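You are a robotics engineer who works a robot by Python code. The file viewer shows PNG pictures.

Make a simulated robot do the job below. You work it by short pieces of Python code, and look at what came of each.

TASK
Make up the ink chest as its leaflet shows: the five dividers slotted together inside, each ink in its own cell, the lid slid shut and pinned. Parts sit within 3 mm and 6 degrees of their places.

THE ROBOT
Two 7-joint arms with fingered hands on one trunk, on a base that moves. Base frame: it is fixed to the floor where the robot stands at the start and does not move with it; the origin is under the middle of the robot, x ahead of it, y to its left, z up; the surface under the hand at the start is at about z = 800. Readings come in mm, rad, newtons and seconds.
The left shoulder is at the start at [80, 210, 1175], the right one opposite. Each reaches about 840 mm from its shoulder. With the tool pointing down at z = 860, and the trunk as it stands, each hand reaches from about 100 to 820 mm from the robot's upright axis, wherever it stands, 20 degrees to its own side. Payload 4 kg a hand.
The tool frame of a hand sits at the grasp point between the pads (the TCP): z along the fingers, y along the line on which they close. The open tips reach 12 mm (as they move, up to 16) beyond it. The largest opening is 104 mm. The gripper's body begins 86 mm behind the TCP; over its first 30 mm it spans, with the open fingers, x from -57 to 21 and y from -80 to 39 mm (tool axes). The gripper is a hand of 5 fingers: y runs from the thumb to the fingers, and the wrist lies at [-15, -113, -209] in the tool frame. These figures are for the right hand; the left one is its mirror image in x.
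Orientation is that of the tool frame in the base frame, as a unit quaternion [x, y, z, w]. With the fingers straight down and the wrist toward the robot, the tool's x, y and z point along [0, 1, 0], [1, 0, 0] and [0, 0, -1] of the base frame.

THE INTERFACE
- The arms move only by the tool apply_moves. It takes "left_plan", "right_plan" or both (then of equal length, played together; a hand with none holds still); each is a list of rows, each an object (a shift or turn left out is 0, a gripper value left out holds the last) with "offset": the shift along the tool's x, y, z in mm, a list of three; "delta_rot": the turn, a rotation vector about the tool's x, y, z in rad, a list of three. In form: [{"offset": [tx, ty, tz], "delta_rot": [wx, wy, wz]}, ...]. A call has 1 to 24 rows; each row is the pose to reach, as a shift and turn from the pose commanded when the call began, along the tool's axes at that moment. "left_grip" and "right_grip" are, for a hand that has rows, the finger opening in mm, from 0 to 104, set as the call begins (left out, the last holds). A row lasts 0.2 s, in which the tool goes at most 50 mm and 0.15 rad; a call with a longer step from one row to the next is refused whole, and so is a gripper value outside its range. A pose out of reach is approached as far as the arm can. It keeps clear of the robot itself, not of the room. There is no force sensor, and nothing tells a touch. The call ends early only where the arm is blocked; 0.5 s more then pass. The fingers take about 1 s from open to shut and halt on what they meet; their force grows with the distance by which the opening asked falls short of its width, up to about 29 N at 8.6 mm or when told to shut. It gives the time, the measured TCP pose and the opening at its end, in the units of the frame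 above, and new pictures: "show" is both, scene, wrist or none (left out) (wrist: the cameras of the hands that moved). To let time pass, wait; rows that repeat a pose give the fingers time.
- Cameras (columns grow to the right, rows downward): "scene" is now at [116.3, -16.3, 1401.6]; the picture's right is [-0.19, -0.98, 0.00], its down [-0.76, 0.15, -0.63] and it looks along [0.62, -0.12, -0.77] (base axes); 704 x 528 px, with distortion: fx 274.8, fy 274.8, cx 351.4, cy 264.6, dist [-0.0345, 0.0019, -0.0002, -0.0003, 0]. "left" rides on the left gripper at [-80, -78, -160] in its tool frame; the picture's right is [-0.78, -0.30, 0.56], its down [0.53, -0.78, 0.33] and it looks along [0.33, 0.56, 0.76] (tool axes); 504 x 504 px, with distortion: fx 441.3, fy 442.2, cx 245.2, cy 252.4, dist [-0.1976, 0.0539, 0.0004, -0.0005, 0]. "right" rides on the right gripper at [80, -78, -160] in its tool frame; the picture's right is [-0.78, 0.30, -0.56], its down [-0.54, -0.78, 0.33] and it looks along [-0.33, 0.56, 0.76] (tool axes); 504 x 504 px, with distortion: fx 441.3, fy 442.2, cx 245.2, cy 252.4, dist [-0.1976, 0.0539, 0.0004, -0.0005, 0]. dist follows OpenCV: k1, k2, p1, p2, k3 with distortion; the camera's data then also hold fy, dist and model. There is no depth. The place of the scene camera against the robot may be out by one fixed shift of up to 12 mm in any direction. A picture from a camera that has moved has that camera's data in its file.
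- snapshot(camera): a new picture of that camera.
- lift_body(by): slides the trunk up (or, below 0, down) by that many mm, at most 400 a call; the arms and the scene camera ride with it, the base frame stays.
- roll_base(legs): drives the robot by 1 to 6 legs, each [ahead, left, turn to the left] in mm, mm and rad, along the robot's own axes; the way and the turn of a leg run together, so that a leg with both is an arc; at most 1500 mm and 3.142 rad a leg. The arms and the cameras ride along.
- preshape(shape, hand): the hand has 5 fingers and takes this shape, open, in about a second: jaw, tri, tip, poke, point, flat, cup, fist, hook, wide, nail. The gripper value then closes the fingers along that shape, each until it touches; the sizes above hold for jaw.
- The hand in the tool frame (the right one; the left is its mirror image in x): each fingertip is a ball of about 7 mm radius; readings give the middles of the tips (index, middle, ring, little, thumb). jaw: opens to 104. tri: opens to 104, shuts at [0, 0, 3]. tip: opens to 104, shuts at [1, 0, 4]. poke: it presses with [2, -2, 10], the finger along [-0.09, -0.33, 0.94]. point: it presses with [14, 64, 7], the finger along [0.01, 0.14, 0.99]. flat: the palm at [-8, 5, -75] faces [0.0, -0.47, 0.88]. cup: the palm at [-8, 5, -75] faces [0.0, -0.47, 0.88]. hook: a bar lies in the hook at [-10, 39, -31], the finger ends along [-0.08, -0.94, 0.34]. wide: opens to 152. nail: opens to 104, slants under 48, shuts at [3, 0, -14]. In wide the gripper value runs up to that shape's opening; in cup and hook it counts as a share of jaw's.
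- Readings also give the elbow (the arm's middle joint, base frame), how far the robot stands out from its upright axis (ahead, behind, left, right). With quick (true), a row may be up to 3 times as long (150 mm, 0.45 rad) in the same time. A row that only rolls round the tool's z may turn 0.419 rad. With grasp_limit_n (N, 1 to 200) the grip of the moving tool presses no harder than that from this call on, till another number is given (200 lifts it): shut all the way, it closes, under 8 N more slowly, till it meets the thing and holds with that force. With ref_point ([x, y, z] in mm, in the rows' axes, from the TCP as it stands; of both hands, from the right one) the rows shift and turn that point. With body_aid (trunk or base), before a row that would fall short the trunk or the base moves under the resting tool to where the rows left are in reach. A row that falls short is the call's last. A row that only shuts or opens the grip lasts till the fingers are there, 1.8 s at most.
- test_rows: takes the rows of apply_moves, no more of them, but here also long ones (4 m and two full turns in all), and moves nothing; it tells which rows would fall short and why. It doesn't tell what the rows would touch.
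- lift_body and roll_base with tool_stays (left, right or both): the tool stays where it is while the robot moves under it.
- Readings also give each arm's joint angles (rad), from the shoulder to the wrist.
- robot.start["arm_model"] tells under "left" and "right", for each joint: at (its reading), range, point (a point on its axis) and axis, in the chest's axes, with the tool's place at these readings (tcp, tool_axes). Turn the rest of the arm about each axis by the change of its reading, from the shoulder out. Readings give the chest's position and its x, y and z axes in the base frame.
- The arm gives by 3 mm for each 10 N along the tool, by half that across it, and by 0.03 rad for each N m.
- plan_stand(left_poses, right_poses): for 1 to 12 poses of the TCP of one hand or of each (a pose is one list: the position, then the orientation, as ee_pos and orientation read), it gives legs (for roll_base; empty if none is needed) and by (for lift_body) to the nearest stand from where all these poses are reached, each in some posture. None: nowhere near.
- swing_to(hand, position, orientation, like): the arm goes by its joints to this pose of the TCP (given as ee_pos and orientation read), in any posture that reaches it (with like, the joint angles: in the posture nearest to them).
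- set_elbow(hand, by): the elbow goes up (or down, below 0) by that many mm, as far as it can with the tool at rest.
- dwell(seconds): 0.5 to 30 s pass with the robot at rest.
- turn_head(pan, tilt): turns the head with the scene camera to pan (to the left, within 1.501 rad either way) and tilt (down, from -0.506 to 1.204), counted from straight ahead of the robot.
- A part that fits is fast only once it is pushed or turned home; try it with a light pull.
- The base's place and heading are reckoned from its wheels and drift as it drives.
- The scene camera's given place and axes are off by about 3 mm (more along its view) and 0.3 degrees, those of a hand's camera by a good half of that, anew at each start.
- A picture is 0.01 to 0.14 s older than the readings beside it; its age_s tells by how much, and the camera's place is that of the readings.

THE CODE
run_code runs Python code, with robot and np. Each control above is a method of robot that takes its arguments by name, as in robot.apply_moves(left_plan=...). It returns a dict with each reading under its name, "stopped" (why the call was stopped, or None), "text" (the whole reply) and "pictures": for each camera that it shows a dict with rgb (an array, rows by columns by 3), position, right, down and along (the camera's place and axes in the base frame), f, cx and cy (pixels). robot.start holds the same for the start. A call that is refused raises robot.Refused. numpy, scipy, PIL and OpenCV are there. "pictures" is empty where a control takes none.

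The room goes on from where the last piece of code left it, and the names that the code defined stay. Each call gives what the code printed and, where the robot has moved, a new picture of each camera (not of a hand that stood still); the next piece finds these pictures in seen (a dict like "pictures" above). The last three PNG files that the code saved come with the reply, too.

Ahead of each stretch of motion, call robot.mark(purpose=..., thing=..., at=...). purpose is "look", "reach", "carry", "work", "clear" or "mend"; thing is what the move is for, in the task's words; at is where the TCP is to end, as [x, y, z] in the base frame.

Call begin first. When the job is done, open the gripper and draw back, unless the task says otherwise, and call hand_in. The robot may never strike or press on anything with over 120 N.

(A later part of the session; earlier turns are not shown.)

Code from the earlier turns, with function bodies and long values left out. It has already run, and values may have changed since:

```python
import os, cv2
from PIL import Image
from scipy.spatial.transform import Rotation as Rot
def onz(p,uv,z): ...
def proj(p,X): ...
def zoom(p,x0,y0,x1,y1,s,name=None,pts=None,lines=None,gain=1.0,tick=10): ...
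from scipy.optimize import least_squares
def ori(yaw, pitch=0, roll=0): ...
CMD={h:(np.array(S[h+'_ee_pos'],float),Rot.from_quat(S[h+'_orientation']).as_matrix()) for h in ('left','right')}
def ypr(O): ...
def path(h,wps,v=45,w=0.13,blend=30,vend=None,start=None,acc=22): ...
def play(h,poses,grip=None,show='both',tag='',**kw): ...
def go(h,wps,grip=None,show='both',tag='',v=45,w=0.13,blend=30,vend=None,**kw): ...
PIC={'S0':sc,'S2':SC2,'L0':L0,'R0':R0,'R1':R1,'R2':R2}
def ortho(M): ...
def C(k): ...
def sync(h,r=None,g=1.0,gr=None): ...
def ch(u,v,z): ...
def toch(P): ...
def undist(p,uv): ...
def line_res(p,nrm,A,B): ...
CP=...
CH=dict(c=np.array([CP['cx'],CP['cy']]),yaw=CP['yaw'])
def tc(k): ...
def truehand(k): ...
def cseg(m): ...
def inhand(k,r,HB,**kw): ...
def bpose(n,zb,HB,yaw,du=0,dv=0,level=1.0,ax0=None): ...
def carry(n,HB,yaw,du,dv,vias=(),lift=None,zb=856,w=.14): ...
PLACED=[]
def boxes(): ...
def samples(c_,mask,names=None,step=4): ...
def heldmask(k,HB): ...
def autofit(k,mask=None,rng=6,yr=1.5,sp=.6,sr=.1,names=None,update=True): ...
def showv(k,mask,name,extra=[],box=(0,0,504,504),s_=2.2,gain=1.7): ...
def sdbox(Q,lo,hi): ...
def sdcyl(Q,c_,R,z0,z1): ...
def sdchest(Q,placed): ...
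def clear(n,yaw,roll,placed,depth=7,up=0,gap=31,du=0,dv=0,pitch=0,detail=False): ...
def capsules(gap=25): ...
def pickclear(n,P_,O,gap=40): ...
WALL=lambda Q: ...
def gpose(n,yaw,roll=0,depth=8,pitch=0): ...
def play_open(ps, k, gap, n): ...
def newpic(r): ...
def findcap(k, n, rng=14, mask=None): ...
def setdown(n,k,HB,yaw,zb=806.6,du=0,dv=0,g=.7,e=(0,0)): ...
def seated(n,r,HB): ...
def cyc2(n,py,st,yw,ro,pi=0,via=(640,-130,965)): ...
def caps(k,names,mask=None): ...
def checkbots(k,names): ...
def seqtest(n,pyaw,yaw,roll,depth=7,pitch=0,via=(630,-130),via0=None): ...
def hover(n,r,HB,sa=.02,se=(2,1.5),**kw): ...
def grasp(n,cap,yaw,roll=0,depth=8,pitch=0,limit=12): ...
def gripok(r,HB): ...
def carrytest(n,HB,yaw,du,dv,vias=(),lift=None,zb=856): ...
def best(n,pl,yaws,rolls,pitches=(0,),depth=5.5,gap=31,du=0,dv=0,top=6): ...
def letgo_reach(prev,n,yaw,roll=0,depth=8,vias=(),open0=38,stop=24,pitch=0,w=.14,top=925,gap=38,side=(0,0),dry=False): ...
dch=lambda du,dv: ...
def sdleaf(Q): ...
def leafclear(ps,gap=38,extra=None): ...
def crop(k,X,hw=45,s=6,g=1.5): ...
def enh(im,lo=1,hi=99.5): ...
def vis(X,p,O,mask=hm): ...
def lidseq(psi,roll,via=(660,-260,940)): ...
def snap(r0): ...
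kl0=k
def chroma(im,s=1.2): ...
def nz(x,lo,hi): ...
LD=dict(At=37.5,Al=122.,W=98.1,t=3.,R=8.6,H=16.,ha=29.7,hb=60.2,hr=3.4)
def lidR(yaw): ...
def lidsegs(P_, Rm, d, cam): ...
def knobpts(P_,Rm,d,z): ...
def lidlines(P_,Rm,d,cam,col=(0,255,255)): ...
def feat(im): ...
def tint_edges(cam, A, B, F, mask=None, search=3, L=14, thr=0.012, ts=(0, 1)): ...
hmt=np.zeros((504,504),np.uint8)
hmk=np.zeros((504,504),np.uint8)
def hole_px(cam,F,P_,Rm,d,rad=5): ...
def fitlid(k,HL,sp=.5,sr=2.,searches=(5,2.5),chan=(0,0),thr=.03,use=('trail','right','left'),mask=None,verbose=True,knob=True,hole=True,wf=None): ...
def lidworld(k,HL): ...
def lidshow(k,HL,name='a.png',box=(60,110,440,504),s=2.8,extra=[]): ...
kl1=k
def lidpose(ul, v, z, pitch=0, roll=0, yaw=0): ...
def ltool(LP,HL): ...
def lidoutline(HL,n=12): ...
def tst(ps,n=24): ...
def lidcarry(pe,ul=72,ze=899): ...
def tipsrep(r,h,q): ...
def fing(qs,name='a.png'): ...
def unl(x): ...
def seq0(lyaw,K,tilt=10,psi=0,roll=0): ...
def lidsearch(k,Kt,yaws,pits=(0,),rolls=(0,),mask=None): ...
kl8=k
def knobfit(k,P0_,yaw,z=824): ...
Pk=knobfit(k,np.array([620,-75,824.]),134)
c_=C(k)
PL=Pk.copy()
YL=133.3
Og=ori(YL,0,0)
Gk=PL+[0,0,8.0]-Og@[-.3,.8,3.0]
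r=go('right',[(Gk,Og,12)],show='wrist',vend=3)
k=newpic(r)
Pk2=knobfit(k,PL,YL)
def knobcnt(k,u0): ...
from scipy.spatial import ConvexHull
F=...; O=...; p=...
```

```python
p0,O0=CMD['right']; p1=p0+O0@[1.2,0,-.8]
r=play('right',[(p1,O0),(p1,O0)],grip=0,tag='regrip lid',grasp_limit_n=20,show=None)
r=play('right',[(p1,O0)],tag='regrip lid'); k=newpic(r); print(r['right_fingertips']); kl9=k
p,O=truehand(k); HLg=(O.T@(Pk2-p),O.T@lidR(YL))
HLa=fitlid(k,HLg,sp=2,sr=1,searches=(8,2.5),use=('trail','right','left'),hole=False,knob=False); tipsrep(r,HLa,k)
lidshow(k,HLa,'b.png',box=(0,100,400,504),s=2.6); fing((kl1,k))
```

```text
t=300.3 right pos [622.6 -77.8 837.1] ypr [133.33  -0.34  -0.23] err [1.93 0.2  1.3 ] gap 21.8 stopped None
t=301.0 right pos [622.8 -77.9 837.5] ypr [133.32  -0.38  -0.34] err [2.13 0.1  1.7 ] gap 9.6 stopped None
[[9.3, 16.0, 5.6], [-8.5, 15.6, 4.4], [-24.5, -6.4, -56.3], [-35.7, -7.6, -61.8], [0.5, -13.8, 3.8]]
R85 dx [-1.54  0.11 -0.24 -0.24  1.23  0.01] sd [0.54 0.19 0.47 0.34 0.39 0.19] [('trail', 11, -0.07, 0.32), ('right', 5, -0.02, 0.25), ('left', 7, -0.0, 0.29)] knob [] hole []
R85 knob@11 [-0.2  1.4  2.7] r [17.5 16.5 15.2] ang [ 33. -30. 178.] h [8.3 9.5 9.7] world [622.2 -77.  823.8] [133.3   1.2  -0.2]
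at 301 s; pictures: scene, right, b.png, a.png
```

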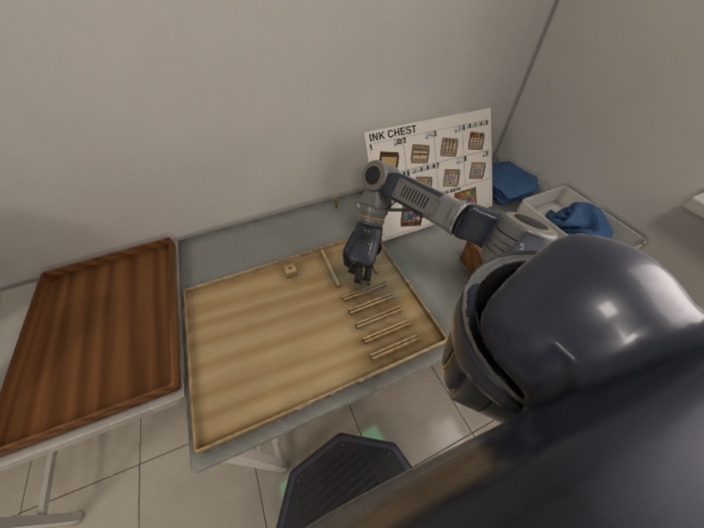

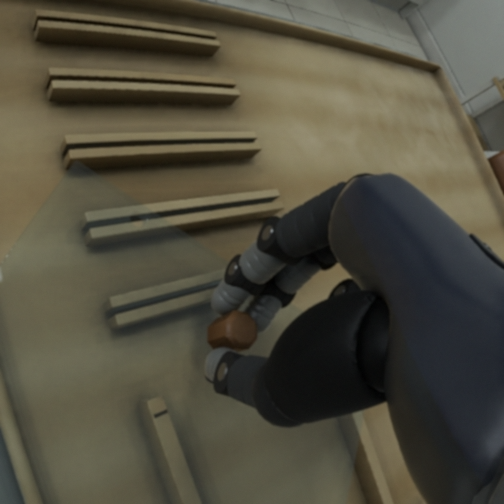

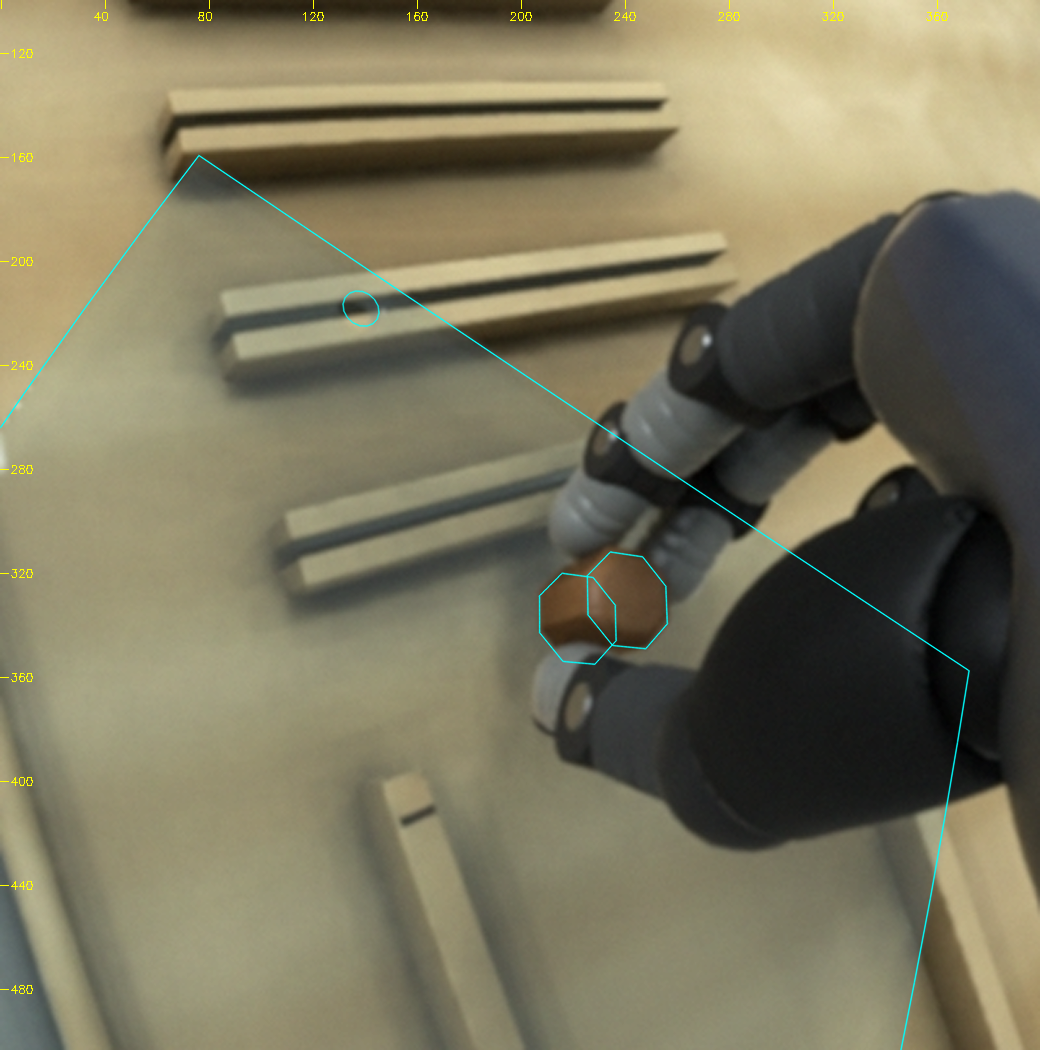

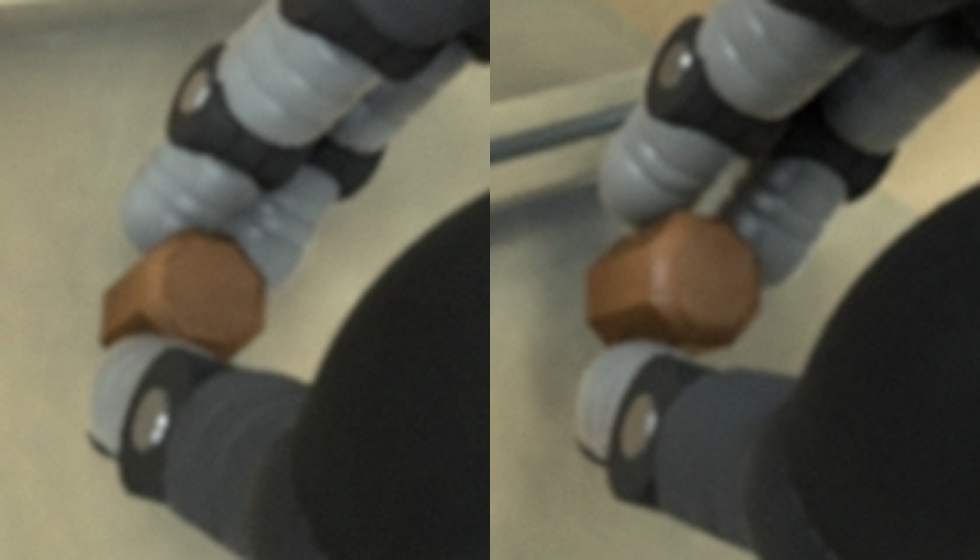

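```python
r2,k=snap(r); fing((kl1,kl9,k)); print(r['text'][-900:])
```

```text
.9, 2.8], [11.3, 60.0, 4.0], [27.5, 59.6, 0.7], [43.2, 57.3, -18.5], [0.1, -58.2, 2.1]]
left_joint angles: [1.552, 1.644, -0.78, 2.028, 1.588, -1.737, 0.653]
left_elbow: [135.1, 682.5, 1176.9]
right_ee_pos: [622.8, -77.9, 837.5]
right_orientation: [-0.369, 0.929, -0.002, 0.004]
right_finger_gap: 9.6
right_shape: tri
right_fingertips: [[9.3, 16.0, 5.6], [-8.5, 15.6, 4.4], [-24.5, -6.4, -56.3], [-35.7, -7.6, -61.8], [0.5, -13.8, 3.8]]
right_joint angles: [1.087, 1.187, -1.48, 1.213, 1.761, -1.792, -1.983]
right_elbow: [429.4, -255.6, 1059.2]
right joints allow a turn about the tool's z of: [3.491, -1.396]
trunk travel left (down, up): [-546.0, 294.0]
robot x, y, heading: [156.0, 171.9, 0.176]
stands out: [536.0, 270.0, 575.0, 532.0]
chest position: [158.0, 170.2, 1169.5]
chest axes: [[0.984, 0.1779, -0.0016], [-0.1779, 0.984, -0.0002], [0.0015, 0.0004, 1.0]]
head pan, tilt: [-0.621, 0.881]
at 301 s; pictures: a.png
```

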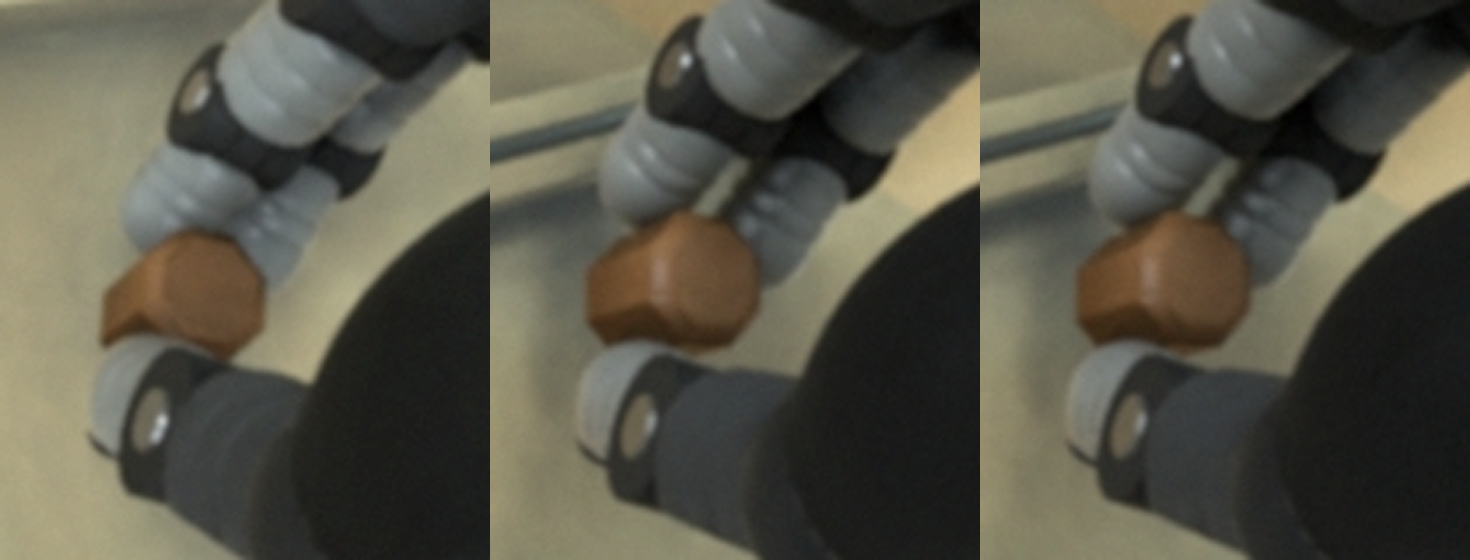

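```python
r=robot.dwell(seconds=1.0); print(r['right_fingertips'],r['right_finger_gap'])
r,k=snap(r); HLa=fitlid(k,HLa,sp=2,sr=1,searches=(6,2.5),use=('trail','right','left'),hole=False,knob=False); tipsrep(r,HLa,k); fing((kl1,kl9,k)); kl10=k
```

```text
[[8.6, 13.1, 4.2], [-9.2, 11.7, 4.3], [-25.1, -6.9, -63.1], [-35.9, -6.3, -68.2], [-0.9, -11.8, 2.4]] 6.9
R87 dx [ 0.24  0.33  0.55 -0.51  0.69  0.48] sd [0.55 0.19 0.45 0.33 0.39 0.17] [('trail', 11, -0.05, 0.41), ('right', 5, -0.05, 0.51), ('left', 7, 0.02, 0.3)] knob [] hole []
R87 knob@11 [0.2 1.6 2.2] r [14.3 13.8 13.4] ang [  36.  -43. -176.] h [ 9.3  9.1 10.4] world [621.8 -77.1 823.8] [133.8   1.5  -0.5]
at 302 s; pictures: scene, a.png
```

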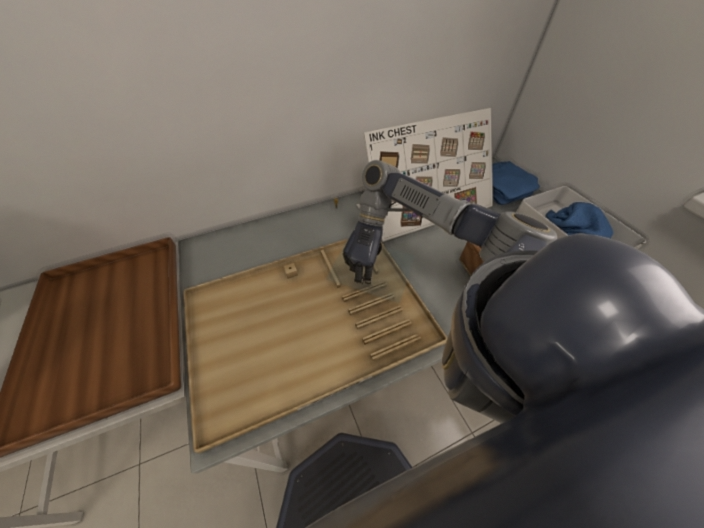

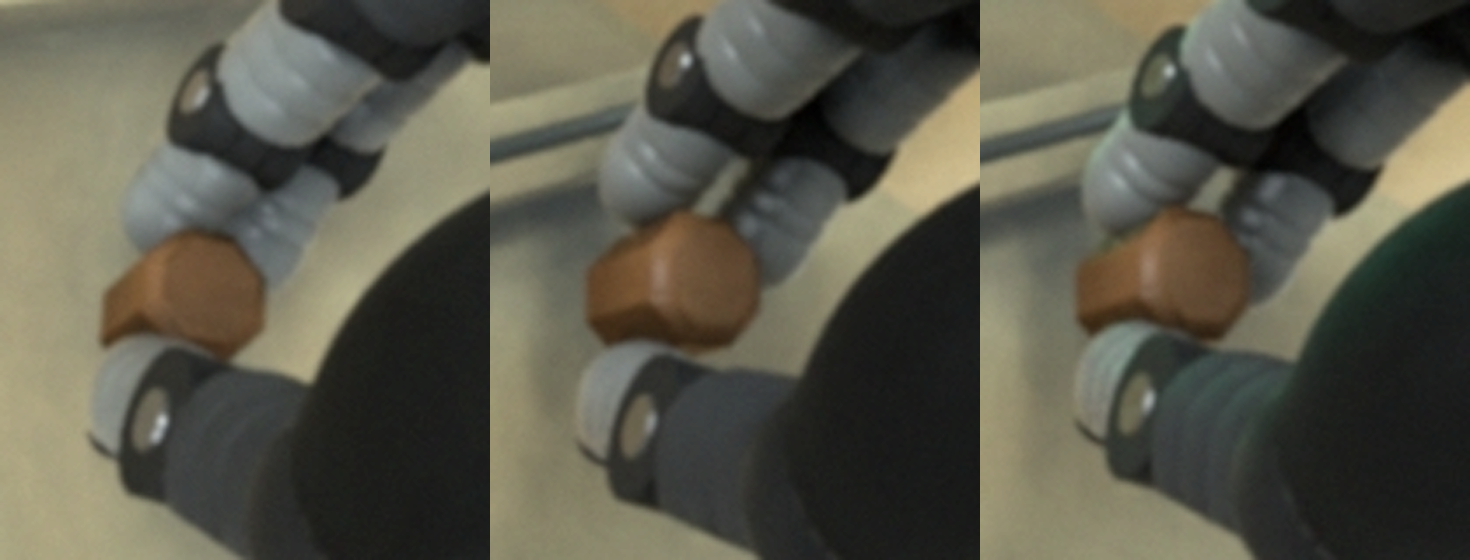

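```python
p0,O0=CMD['right']; O1=ori(133.3,-7,0)
robot.mark(purpose='carry',thing='lid',at=ch(196,0,890).tolist())
r=go('right',[(p0+[0,0,9],ori(133.3,-3,0),3.5),(p0+[0,0,24],O1,5)],blend=[1],tag='lift lid'); k=newpic(r); print(r['right_fingertips'])
HLb=fitlid(k,HLa,sp=1,sr=4,searches=(14,6,2.5),use=('trail','right','left'),hole=False,knob=True); tipsrep(r,HLb,k); lidshow(k,HLb,'b.png',box=(0,100,400,504),s=2.6); fing((kl9,kl10,k)); kl11=k
```

```text
t=304.4 right pos [621.6 -76.6 860.4] ypr [133.41  -6.94  -0.08] err [0.93 1.4  0.6 ] gap 6.6 stopped None
[[8.6, 13.1, 4.2], [-9.2, 11.7, 4.3], [-25.1, -5.0, -66.1], [-36.5, -6.6, -71.2], [-0.9, -11.8, 2.4]]
R88 dx [ 0.31  0.12 -0.64  1.64 -0.8  -1.03] sd [0.14 0.06 0.14 0.12 0.25 0.14] [('trail', 11, -0.11, 0.4), ('right', 5, 0.03, 0.32), ('left', 8, -0.0, 0.27)] knob [0.7, 1.2, -0.4, 1.3, 0.3, 0.2, -0.3, 0.4] hole []
R88 knob@11 [0.3 1.9 2.8] r [13.9 13.7 13.7] ang [  37.  -43. -174.] h [ 9.6  9.8 11.3] world [621.2 -76.9 846.5] [132.8   7.7   1.1]
at 304 s; pictures: scene, right, b.png, a.png
```

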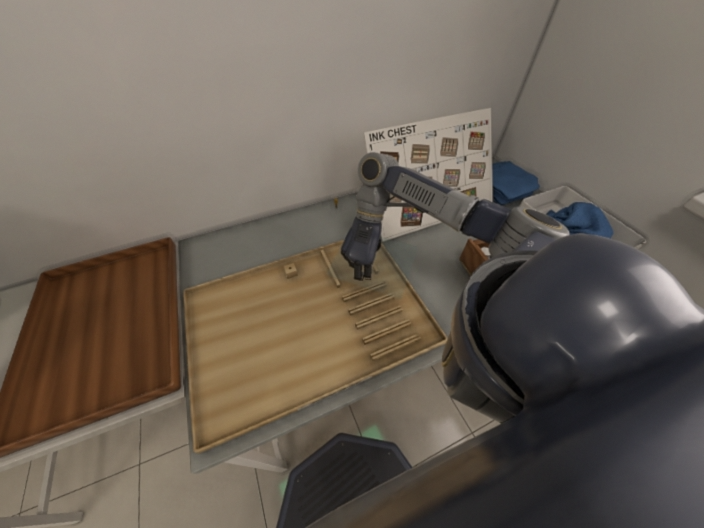

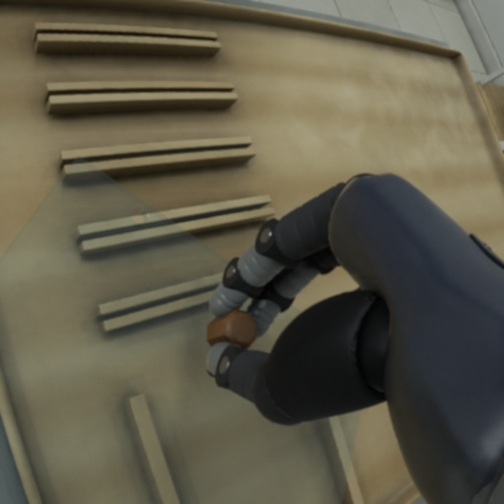

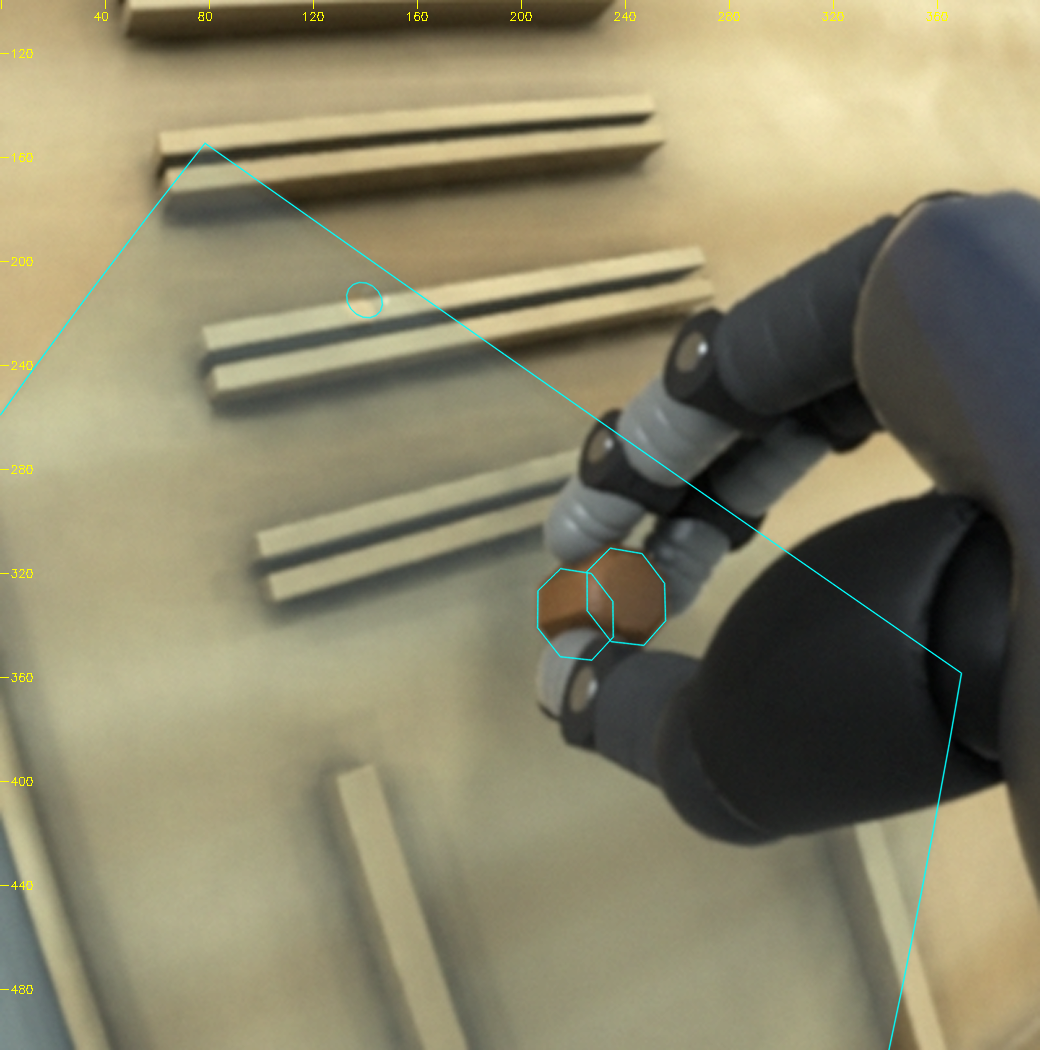

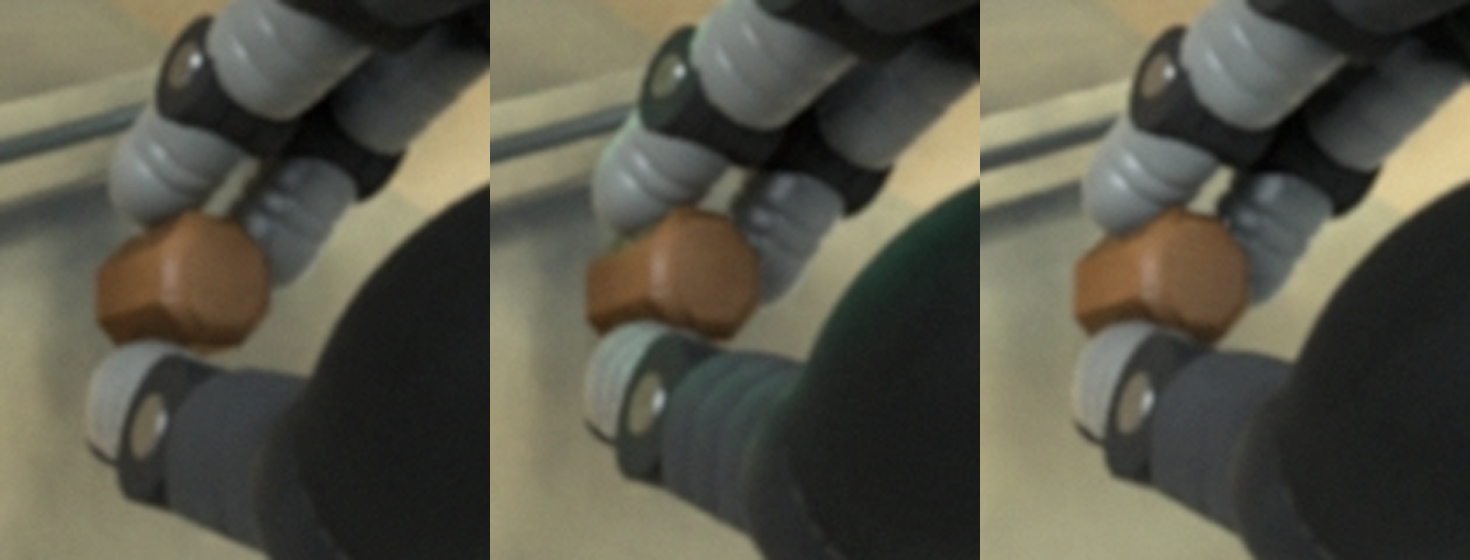

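```python
def eul(Rm): return Rot.from_matrix(Rm).as_euler('ZYX',degrees=True).round(2)
FT={}
for q in (kl9,kl10,kl11):
    H0=HLa if q!=kl11 else HLb
    for nm,kw in (('edges',dict(hole=False,knob=False)),('edges+knob',dict(hole=False,knob=True)),('all',dict(hole=True,knob=True)),('no right',dict(hole=True,knob=True,use=('trail','left')))):
        kw={'use':('trail','right','left'),**kw}
        h=fitlid(q,H0,sp=.6,sr=3,searches=(4,2.5),verbose=False,**kw); FT[q,nm]=h; Pw,Rw=lidworld(q,h); print(q,nm,Pw.round(1),eul(Rw),'in hand',h[0].round(2),eul(ori(0,0,0)@h[1]))
cs=C('S'+kl11[1:]); Pw,Rw=lidworld(kl11,HLb)
zoom(cs,310,220,450,340,8,'a.png',gain=1.5,lines=lidlines(Pw,Rw,LD,cs))
a,b,l=chroma(cs['rgb'],.7); zoom({**cs,'rgb':np.dstack([nz(a,0,.3)]*3)},310,220,450,340,8,'b.png')
```

```text
R85 edges [622.2 -76.9 823.8] [133.34   1.45  -0.15] in hand [-0.14  1.26 13.68] [-0.    1.03  0.13]
R85 edges+knob [622.  -76.8 823.7] [133.35   1.57  -0.19] in hand [-0.14  1.42 13.79] [0.01 1.15 0.1 ]
R85 all [622.  -76.8 823.7] [133.35   1.57  -0.19] in hand [-0.12  1.41 13.76] [0.01 1.15 0.09]
R85 no right [622.1 -76.9 824.1] [133.12   1.66  -0.65] in hand [-0.09  1.29 13.4 ] [-0.22  1.24 -0.37]
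R87 edges [621.8 -77.  823.8] [133.82   1.57  -0.54] in hand [ 0.09  1.38 13.19] [ 0.43  1.6  -0.46]
R87 edges+knob [621.5 -76.8 823.5] [133.84   1.66  -0.69] in hand [ 0.15  1.74 13.48] [ 0.44  1.68 -0.61]
R87 all [621.5 -76.8 823.5] [133.83   1.67  -0.69] in hand [ 0.15  1.74 13.48] [ 0.44  1.69 -0.61]
R87 no right [621.5 -76.9 823.8] [133.73   1.71  -0.93] in hand [ 0.19  1.65 13.24] [ 0.33  1.74 -0.85]
R88 edges [621.2 -77.  846.4] [132.7    7.44   0.91] in hand [ 0.55  1.7  13.93] [-0.72  0.45  1.02]
R88 edges+knob [621.2 -76.9 846.4] [132.8    7.68   1.05] in hand [ 0.52  1.77 13.84] [-0.62  0.7   1.15]
R88 all [621.2 -76.9 846.4] [132.84   7.69   1.05] in hand [ 0.53  1.76 13.85] [-0.58  0.7   1.14]
R88 no right [621.2 -76.9 846.6] [132.77   7.69   0.84] in hand [ 0.53  1.72 13.67] [-0.65  0.71  0.94]
at 304 s; pictures: a.png, b.png
```

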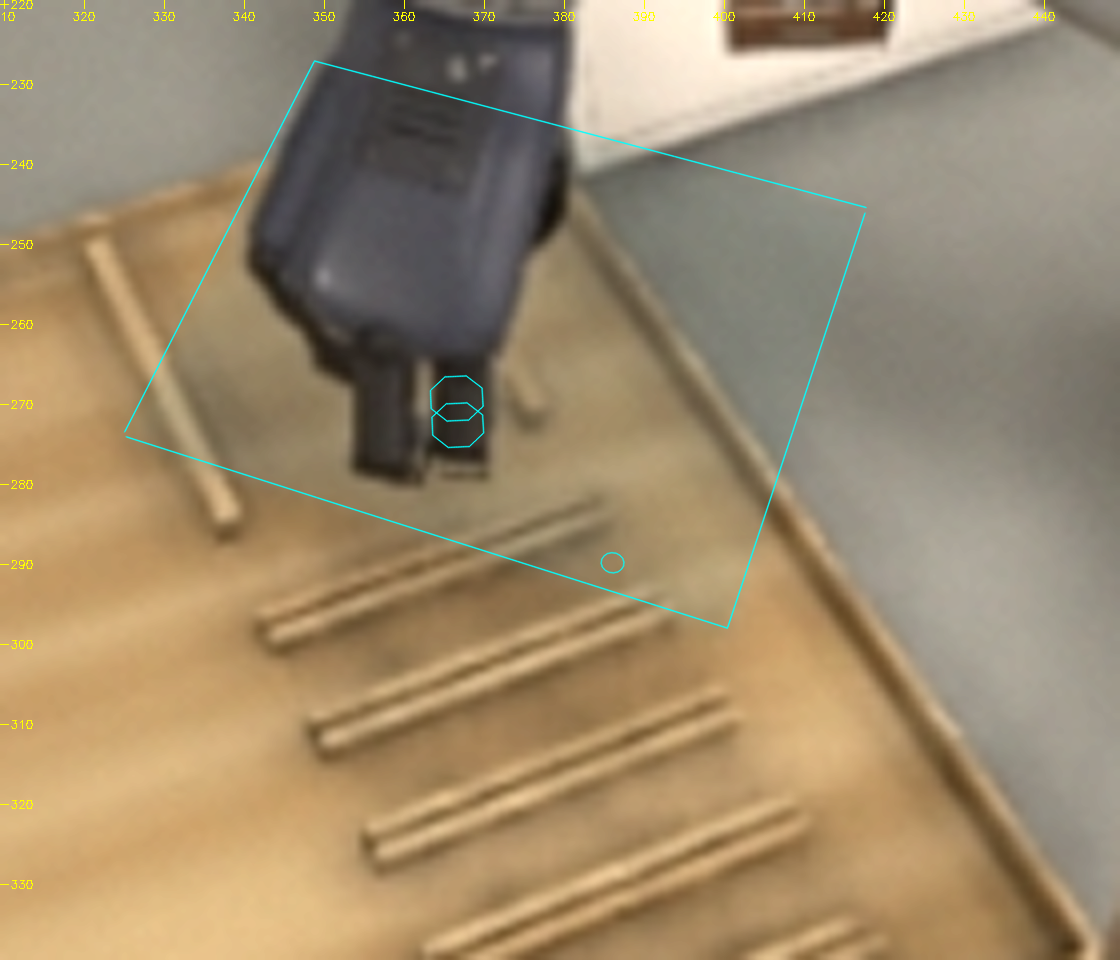

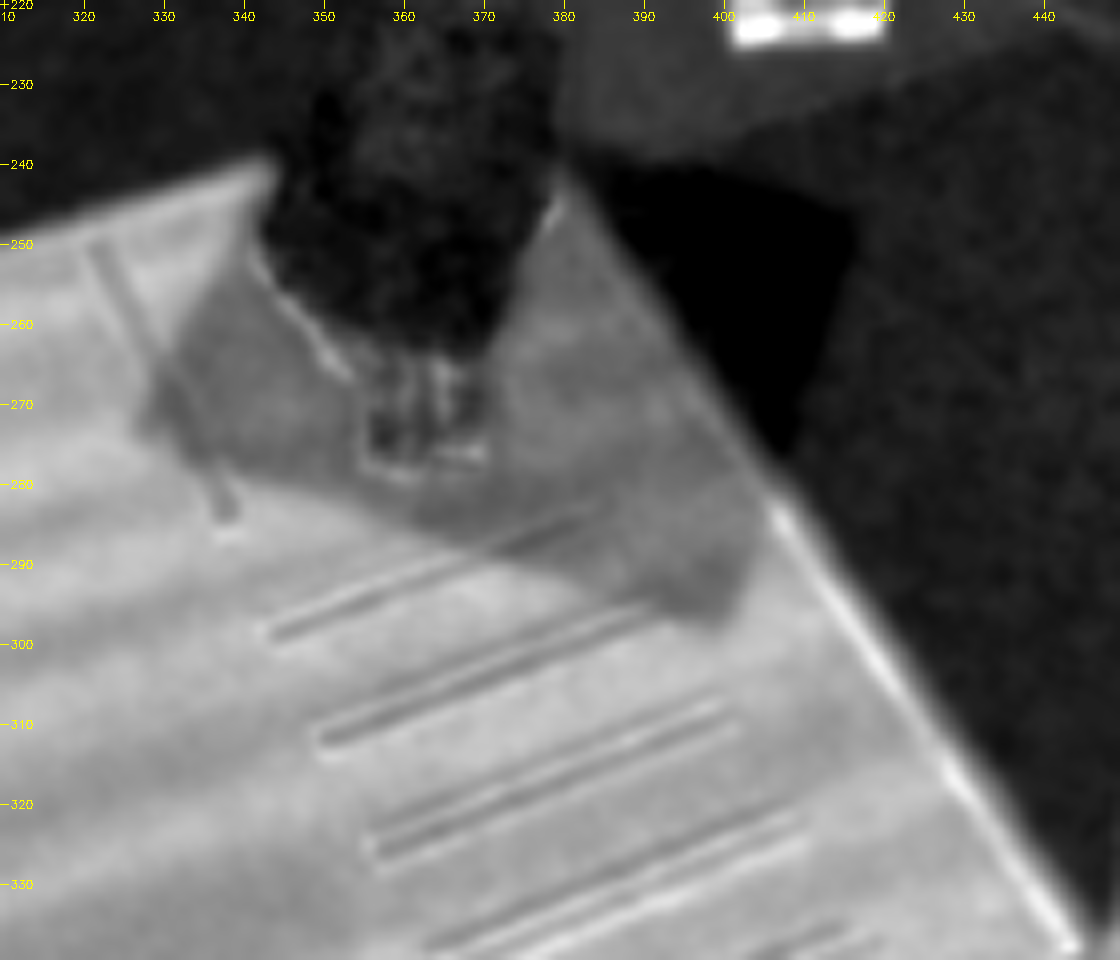

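```python
BIAS=Rot.from_euler('ZYX',[0,-1.5,.35],degrees=True).as_matrix()
def true_l(h): 
    piv=np.array([0,0,0.]); return h[0],h[1]@BIAS
def sceneres(q,H,use=('lead','left','right','trail'),thr=.02,mask=None,L=7,search=2.5):
    cs=C('S'+q[1:]); Pw,Rw=lidworld(q,H); F=feat(cs['rgb'])[...,[0,0]].copy(); out=[]
    for n in use:
        A,B=lidsegs(Pw,Rw,LD,cs)[n]; e=tint_edges(cs,A,B,F,mask,search=search,L=L,thr=thr,ts=(.04,.96))
        if len(e): out.append((n,line_res(cs,undist(cs,e[:,:2]),A,B).round(1).tolist()))
    print(q,out)
for q in (kl9,kl10,kl11): sceneres(q,true_l(FT[q,'edges']))
HL=true_l((.5*(FT[kl11,'edges'][0]+FT[kl11,'all'][0]),ortho(FT[kl11,'edges'][1]+FT[kl11,'all'][1]))); HLf=FT[kl11,'edges']
def lidcarry(pe,ul=73,ze=898,v0=2.5):
    LPe=lidpose(ul,v0,ze,pe,2); y0=132.8; y1=CH['yaw']
    def LP(f,xyz,pi): return np.array(xyz,float),Rot.from_euler('ZYX',[y0+f*(y1-y0),-pi,0],degrees=True).as_matrix()
    W_=[ltool(LP(.03,(612,-84,880),-4),HL)+(22,),ltool(LP(.2,(603,-150,912),-2),HL),ltool(LP(.45,(610,-270,924),-1),HL),ltool(LP(.75,(638,-395,928),0),HL),ltool((LPe[0]+[-2,4,16],LP(.985,(0,0,0),pe)[1]),HL),ltool(LPe,HL)+(10,)]
    return path('right',W_,v=36,w=.125,blend=[20,50,60,60,10],vend=4)
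ps=lidcarry(2); Q=lidoutline(HL); X=np.array([p+Q@O.T for p,O in [x[:2] for x in ps]]); Xc=np.array([[toch(q) for q in x] for x in X])
print(len(ps),'leaflet',[int(sdleaf(x).min()) for x in X],'hand %.0f'%leafclear(ps,16)); print('chest',[int(sdchest(x,PLACED).min()) for x in Xc])
low=[ltool(lidpose(72,3,878,2,2),HL),ltool(lidpose(70,-1,875,2,0),HL),ltool(lidpose(40,0,874.5,1,0),HL),ltool(lidpose(0,0,874,0,0),HL),ltool(lidpose(-74,0,874,0,0),HL)]
idx=np.linspace(0,len(ps)-1,18).round().astype(int); print(tst([ps[i] for i in idx]+low),ypr(ps[-1][1]))
print(np.round([np.linalg.norm(b[0]-a[0]) for a,b in zip(ps[:-1],ps[1:])]), np.round([Rot.from_matrix(a[1].T@b[1]).magnitude() for a,b in zip(ps[:-1],ps[1:])],2))
```

```text
R85 [('lead', [-1.4, 0.1]), ('left', [0.1, 0.3, 0.2, -0.1, 0.4]), ('right', [0.7, 0.1, -0.2, 0.2, 2.1]), ('trail', [0.6, 1.4, -0.1, 0.6, 0.7, 0.9, 0.6, 0.8, 1.4, 1.1])]
R87 [('lead', [1.0, -2.6, -0.2, 0.7]), ('left', [-0.4, 0.2, -0.3, 0.3, -0.1]), ('right', [0.2, 0.4, 0.2, 0.3, 2.1]), ('trail', [0.7, 1.3, -0.0, 0.6, 0.2, 1.2, 0.9, 0.7, 2.1, 1.1])]
R88 [('lead', [0.5, -0.2, 0.4, -0.4, -0.6, -0.2]), ('left', [0.5, 0.5, 0.3, 0.2, -0.1]), ('right', [0.4, 0.4, 0.5, 0.8, 2.0, 2.1]), ('trail', [0.6, 0.4, 0.4, 0.1, 0.6, 0.7, 1.2, 0.6, 1.6, 1.2])]
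23 leaflet [52, 51, 34, 36, 48, 61, 72, 75, 71, 68, 65, 63, 62, 62, 63, 63, 65, 68, 70, 73, 64, 57, 51] hand 78
chest [121, 109, 91, 74, 60, 48, 39, 34, 34, 36, 37, 37, 38, 38, 38, 38, 37, 35, 32, 30, 27, 19, 9]
every row is in reach [-8.28  1.08  0.55]
[20. 20. 22. 22. 23. 24. 24. 24. 24. 22. 21. 21. 21. 21. 21. 18. 17. 17. 17. 13.  8.  9.] [0.06 0.12 0.12 0.12 0.12 0.12 0.12 0.12 0.12 0.12 0.12 0.12 0.12 0.12 0.12 0.12 0.12 0.12 0.12 0.1  0.04 0.03]
at 304 s; pictures: scene
```

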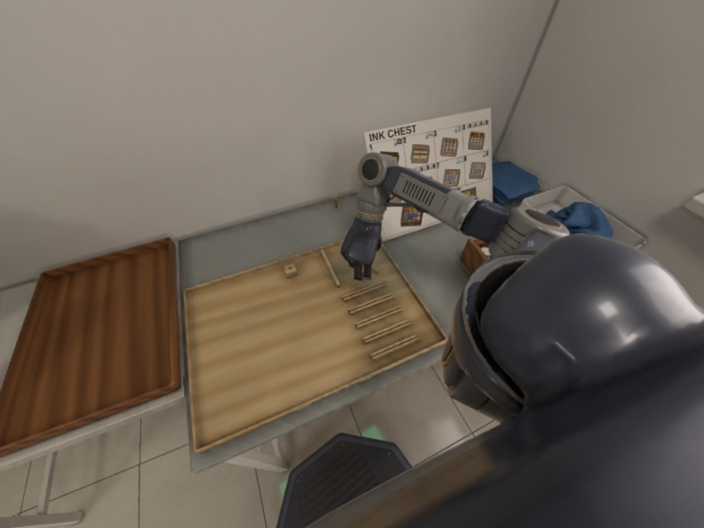

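```python
CP.update(cx=479.8,cy=-443.2,yaw=-8.88); CH.update(c=np.array([479.8,-443.2]),yaw=-8.88)
ps=lidcarry(2)
robot.mark(purpose='carry',thing='lid',at=ps[-1][0].tolist())
r=play('right',[x[:2] for x in ps],tag='carry lid'); k=newpic(r); print(r['right_fingertips'],r['right_joint angles'],r['right_elbow']); kl12=k
a,b,l=chroma(PIC[k]['rgb']); zoom({**tc(k),'rgb':np.dstack([nz(a,-.15,.05)]*3)},0,100,440,504,2.4,'b.png',lines=lidlines(*HLf,LD,tc(k))[4:],tick=40); fing((kl10,kl11,k))
```

```text
t=310.1 right pos [ 672.8 -470.7  921. ] ypr [-8.12  1.2   0.33] err [1.22 0.75 1.86] gap 6.7 stopped None
[[8.9, 12.7, 4.3], [-8.2, 11.3, 3.7], [-26.2, -5.3, -64.7], [-36.5, -6.6, -71.2], [-0.2, -11.7, 2.9]] [1.606, 1.358, -1.302, 0.864, 1.562, -1.042, -0.538] [293.9, -314.2, 1105.3]
at 310 s; pictures: scene, right, b.png, a.png
```

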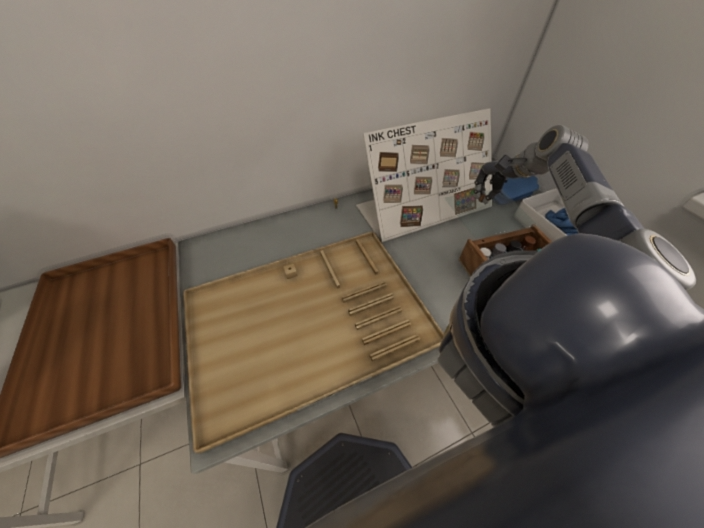

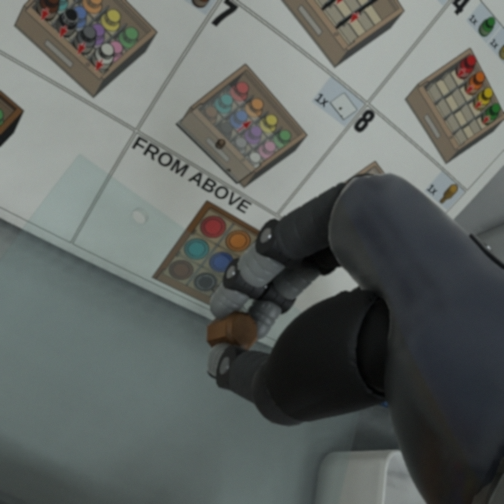

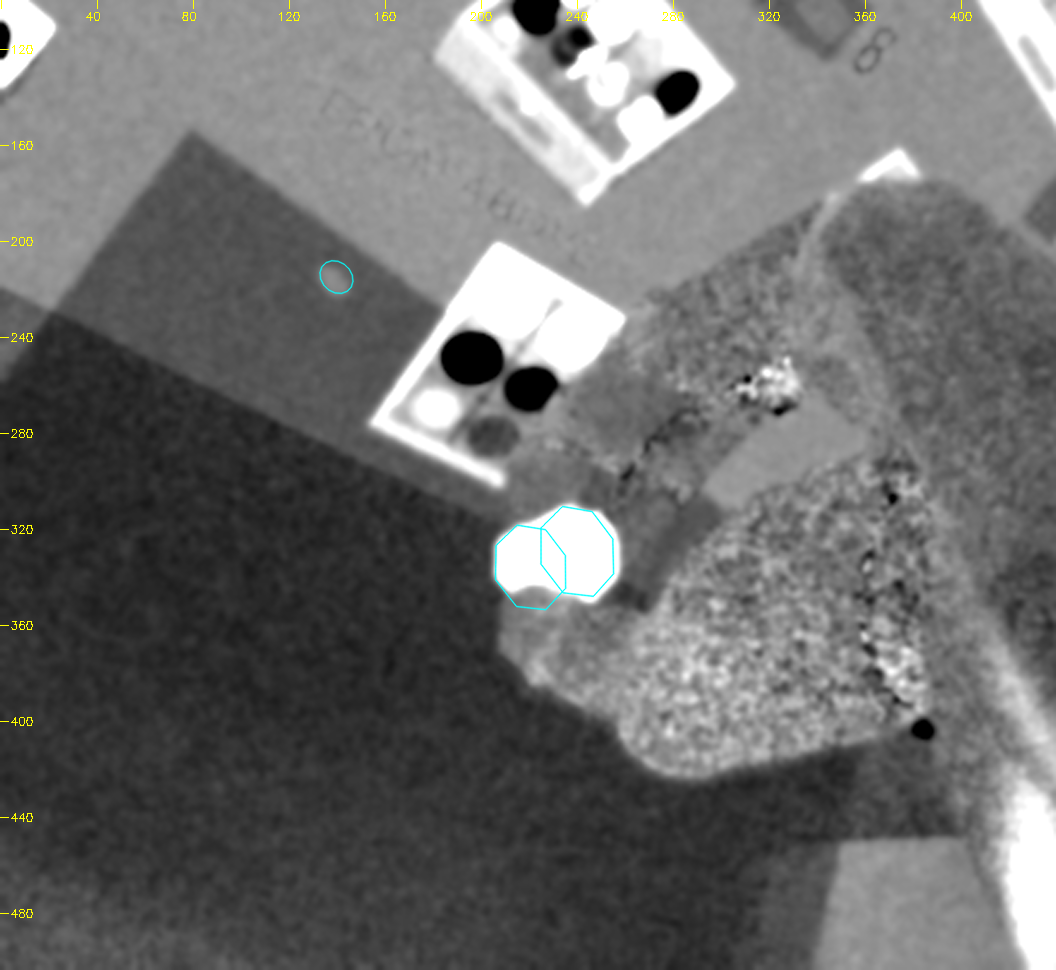

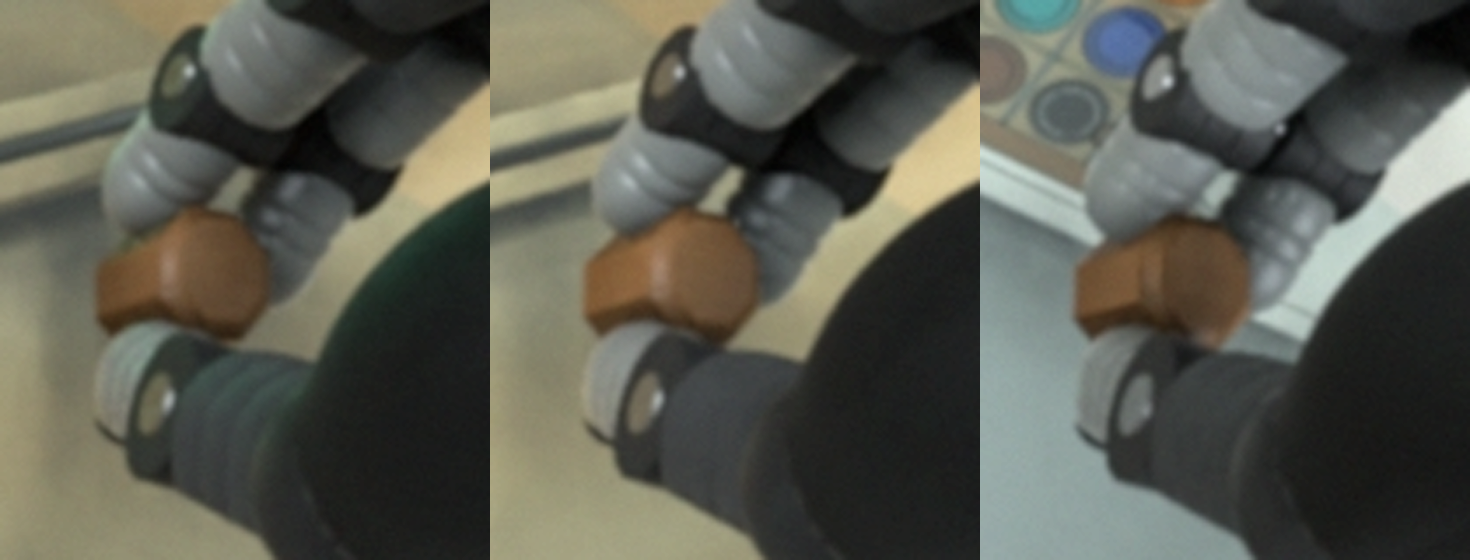

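```python
ml=hmk.copy(); cv2.fillPoly(ml,[np.array([[205,195],[265,228],[215,310],[148,280]])],1)
for nm,kw in (('edges',dict(hole=False,knob=False)),('all',dict(hole=True,knob=True)),('no right',dict(hole=True,knob=True,use=('trail','left')))):
    kw={'use':('trail','right','left'),**kw}; h=fitlid(k,HLf,sp=.6,sr=3,searches=(5,2.5),thr=.02,mask=ml,**kw); FT[k,nm]=h; print('   in hand',h[0].round(2),eul(ori(0,0,0)@h[1]))
def lidrep(q,H):
    Pw,Rw=lidworld(q,H); cr=[toch(Pw+Rw@[-LD['Al'],b_,-LD['t']]).round(1) for b_ in (LD['W'],-LD['W'])]; e=eul(Rw)
    print(q,'lead left',cr[0],'lead right',cr[1],'knob',toch(Pw).round(1),'yaw %.2f pitch(trail up) %.2f roll %.2f'%(e[0]-CH['yaw'],-e[1],e[2]))
HLf2=FT[k,'all']; HL=true_l(HLf2); lidrep(k,HL); lidshow(k,HLf2,'a.png',box=(0,100,440,504),s=2.4)
cs=C('S'+k[1:]); Pw,Rw=lidworld(k,HL); s_=cseg(CP); chl=[(np.array(v),(0,255,0)) for v in s_.values()]
A=zoom(cs,430,170,570,270,7.5,None,gain=1.6,lines=lidlines(Pw,Rw,LD,cs)[:4]); a,b,l=chroma(cs['rgb'],.6); B=zoom({**cs,'rgb':np.dstack([nz(a,-.08,.1)]*3)},430,170,570,270,7.5,None)
Image.fromarray(np.vstack([A,B])).save('b.png'); sceneres(k,HL)
```

```text
R89 dx [-0.19 -0.22 -0.14  0.79 -0.68  0.04] sd [0.47 0.15 0.33 0.35 0.64 0.16] [('trail', 8, 0.04, 0.21), ('right', 3, -0.03, 0.19), ('left', 8, 0.05, 0.18)] knob [] hole []
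   in hand [ 0.48  1.63 14.07] [-0.7  -0.22  1.82]
R89 dx [-0.03 -0.2  -0.2   0.78 -0.59  0.09] sd [0.16 0.07 0.15 0.17 0.33 0.13] [('trail', 8, 0.05, 0.2), ('right', 3, -0.03, 0.26), ('left', 8, 0.02, 0.18)] knob [1.0, 1.2, 0.7, 0.3, 0.6, 0.3, 2.1, 0.7] hole [array([ 0.53, -1.28])]
   in hand [ 0.5   1.78 14.13] [-0.65 -0.14  1.8 ]
R89 dx [-0.11 -0.15  0.07  0.53 -0.6   0.04] sd [0.19 0.13 0.33 0.41 0.38 0.16] [('trail', 8, 0.02, 0.25), ('left', 8, 0.02, 0.19)] knob [0.9, 1.2, 0.8, 0.4, 0.6, 0.1, 2.0, 0.5] hole [array([ 0.53, -1.25])]
   in hand [ 0.5   1.7  13.86] [-0.7  -0.15  1.55]
R89 lead left [ 74.  101.4 902.2] lead right [ 74.6 -94.9 893.7] knob [197.    3.2 906.9] yaw 0.06 pitch(trail up) 2.78 roll 2.46
R89 [('lead', [-0.8, -0.9, -1.2, -1.6, -1.7, -1.7, -1.9, -2.3]), ('left', [0.2, -2.1, -1.1, 1.1, 0.6, 0.3]), ('right', [0.9, 0.1, -1.4, -0.2, -0.5, -0.7]), ('trail', [-2.5, 0.8])]
at 310 s; pictures: a.png, b.png
```

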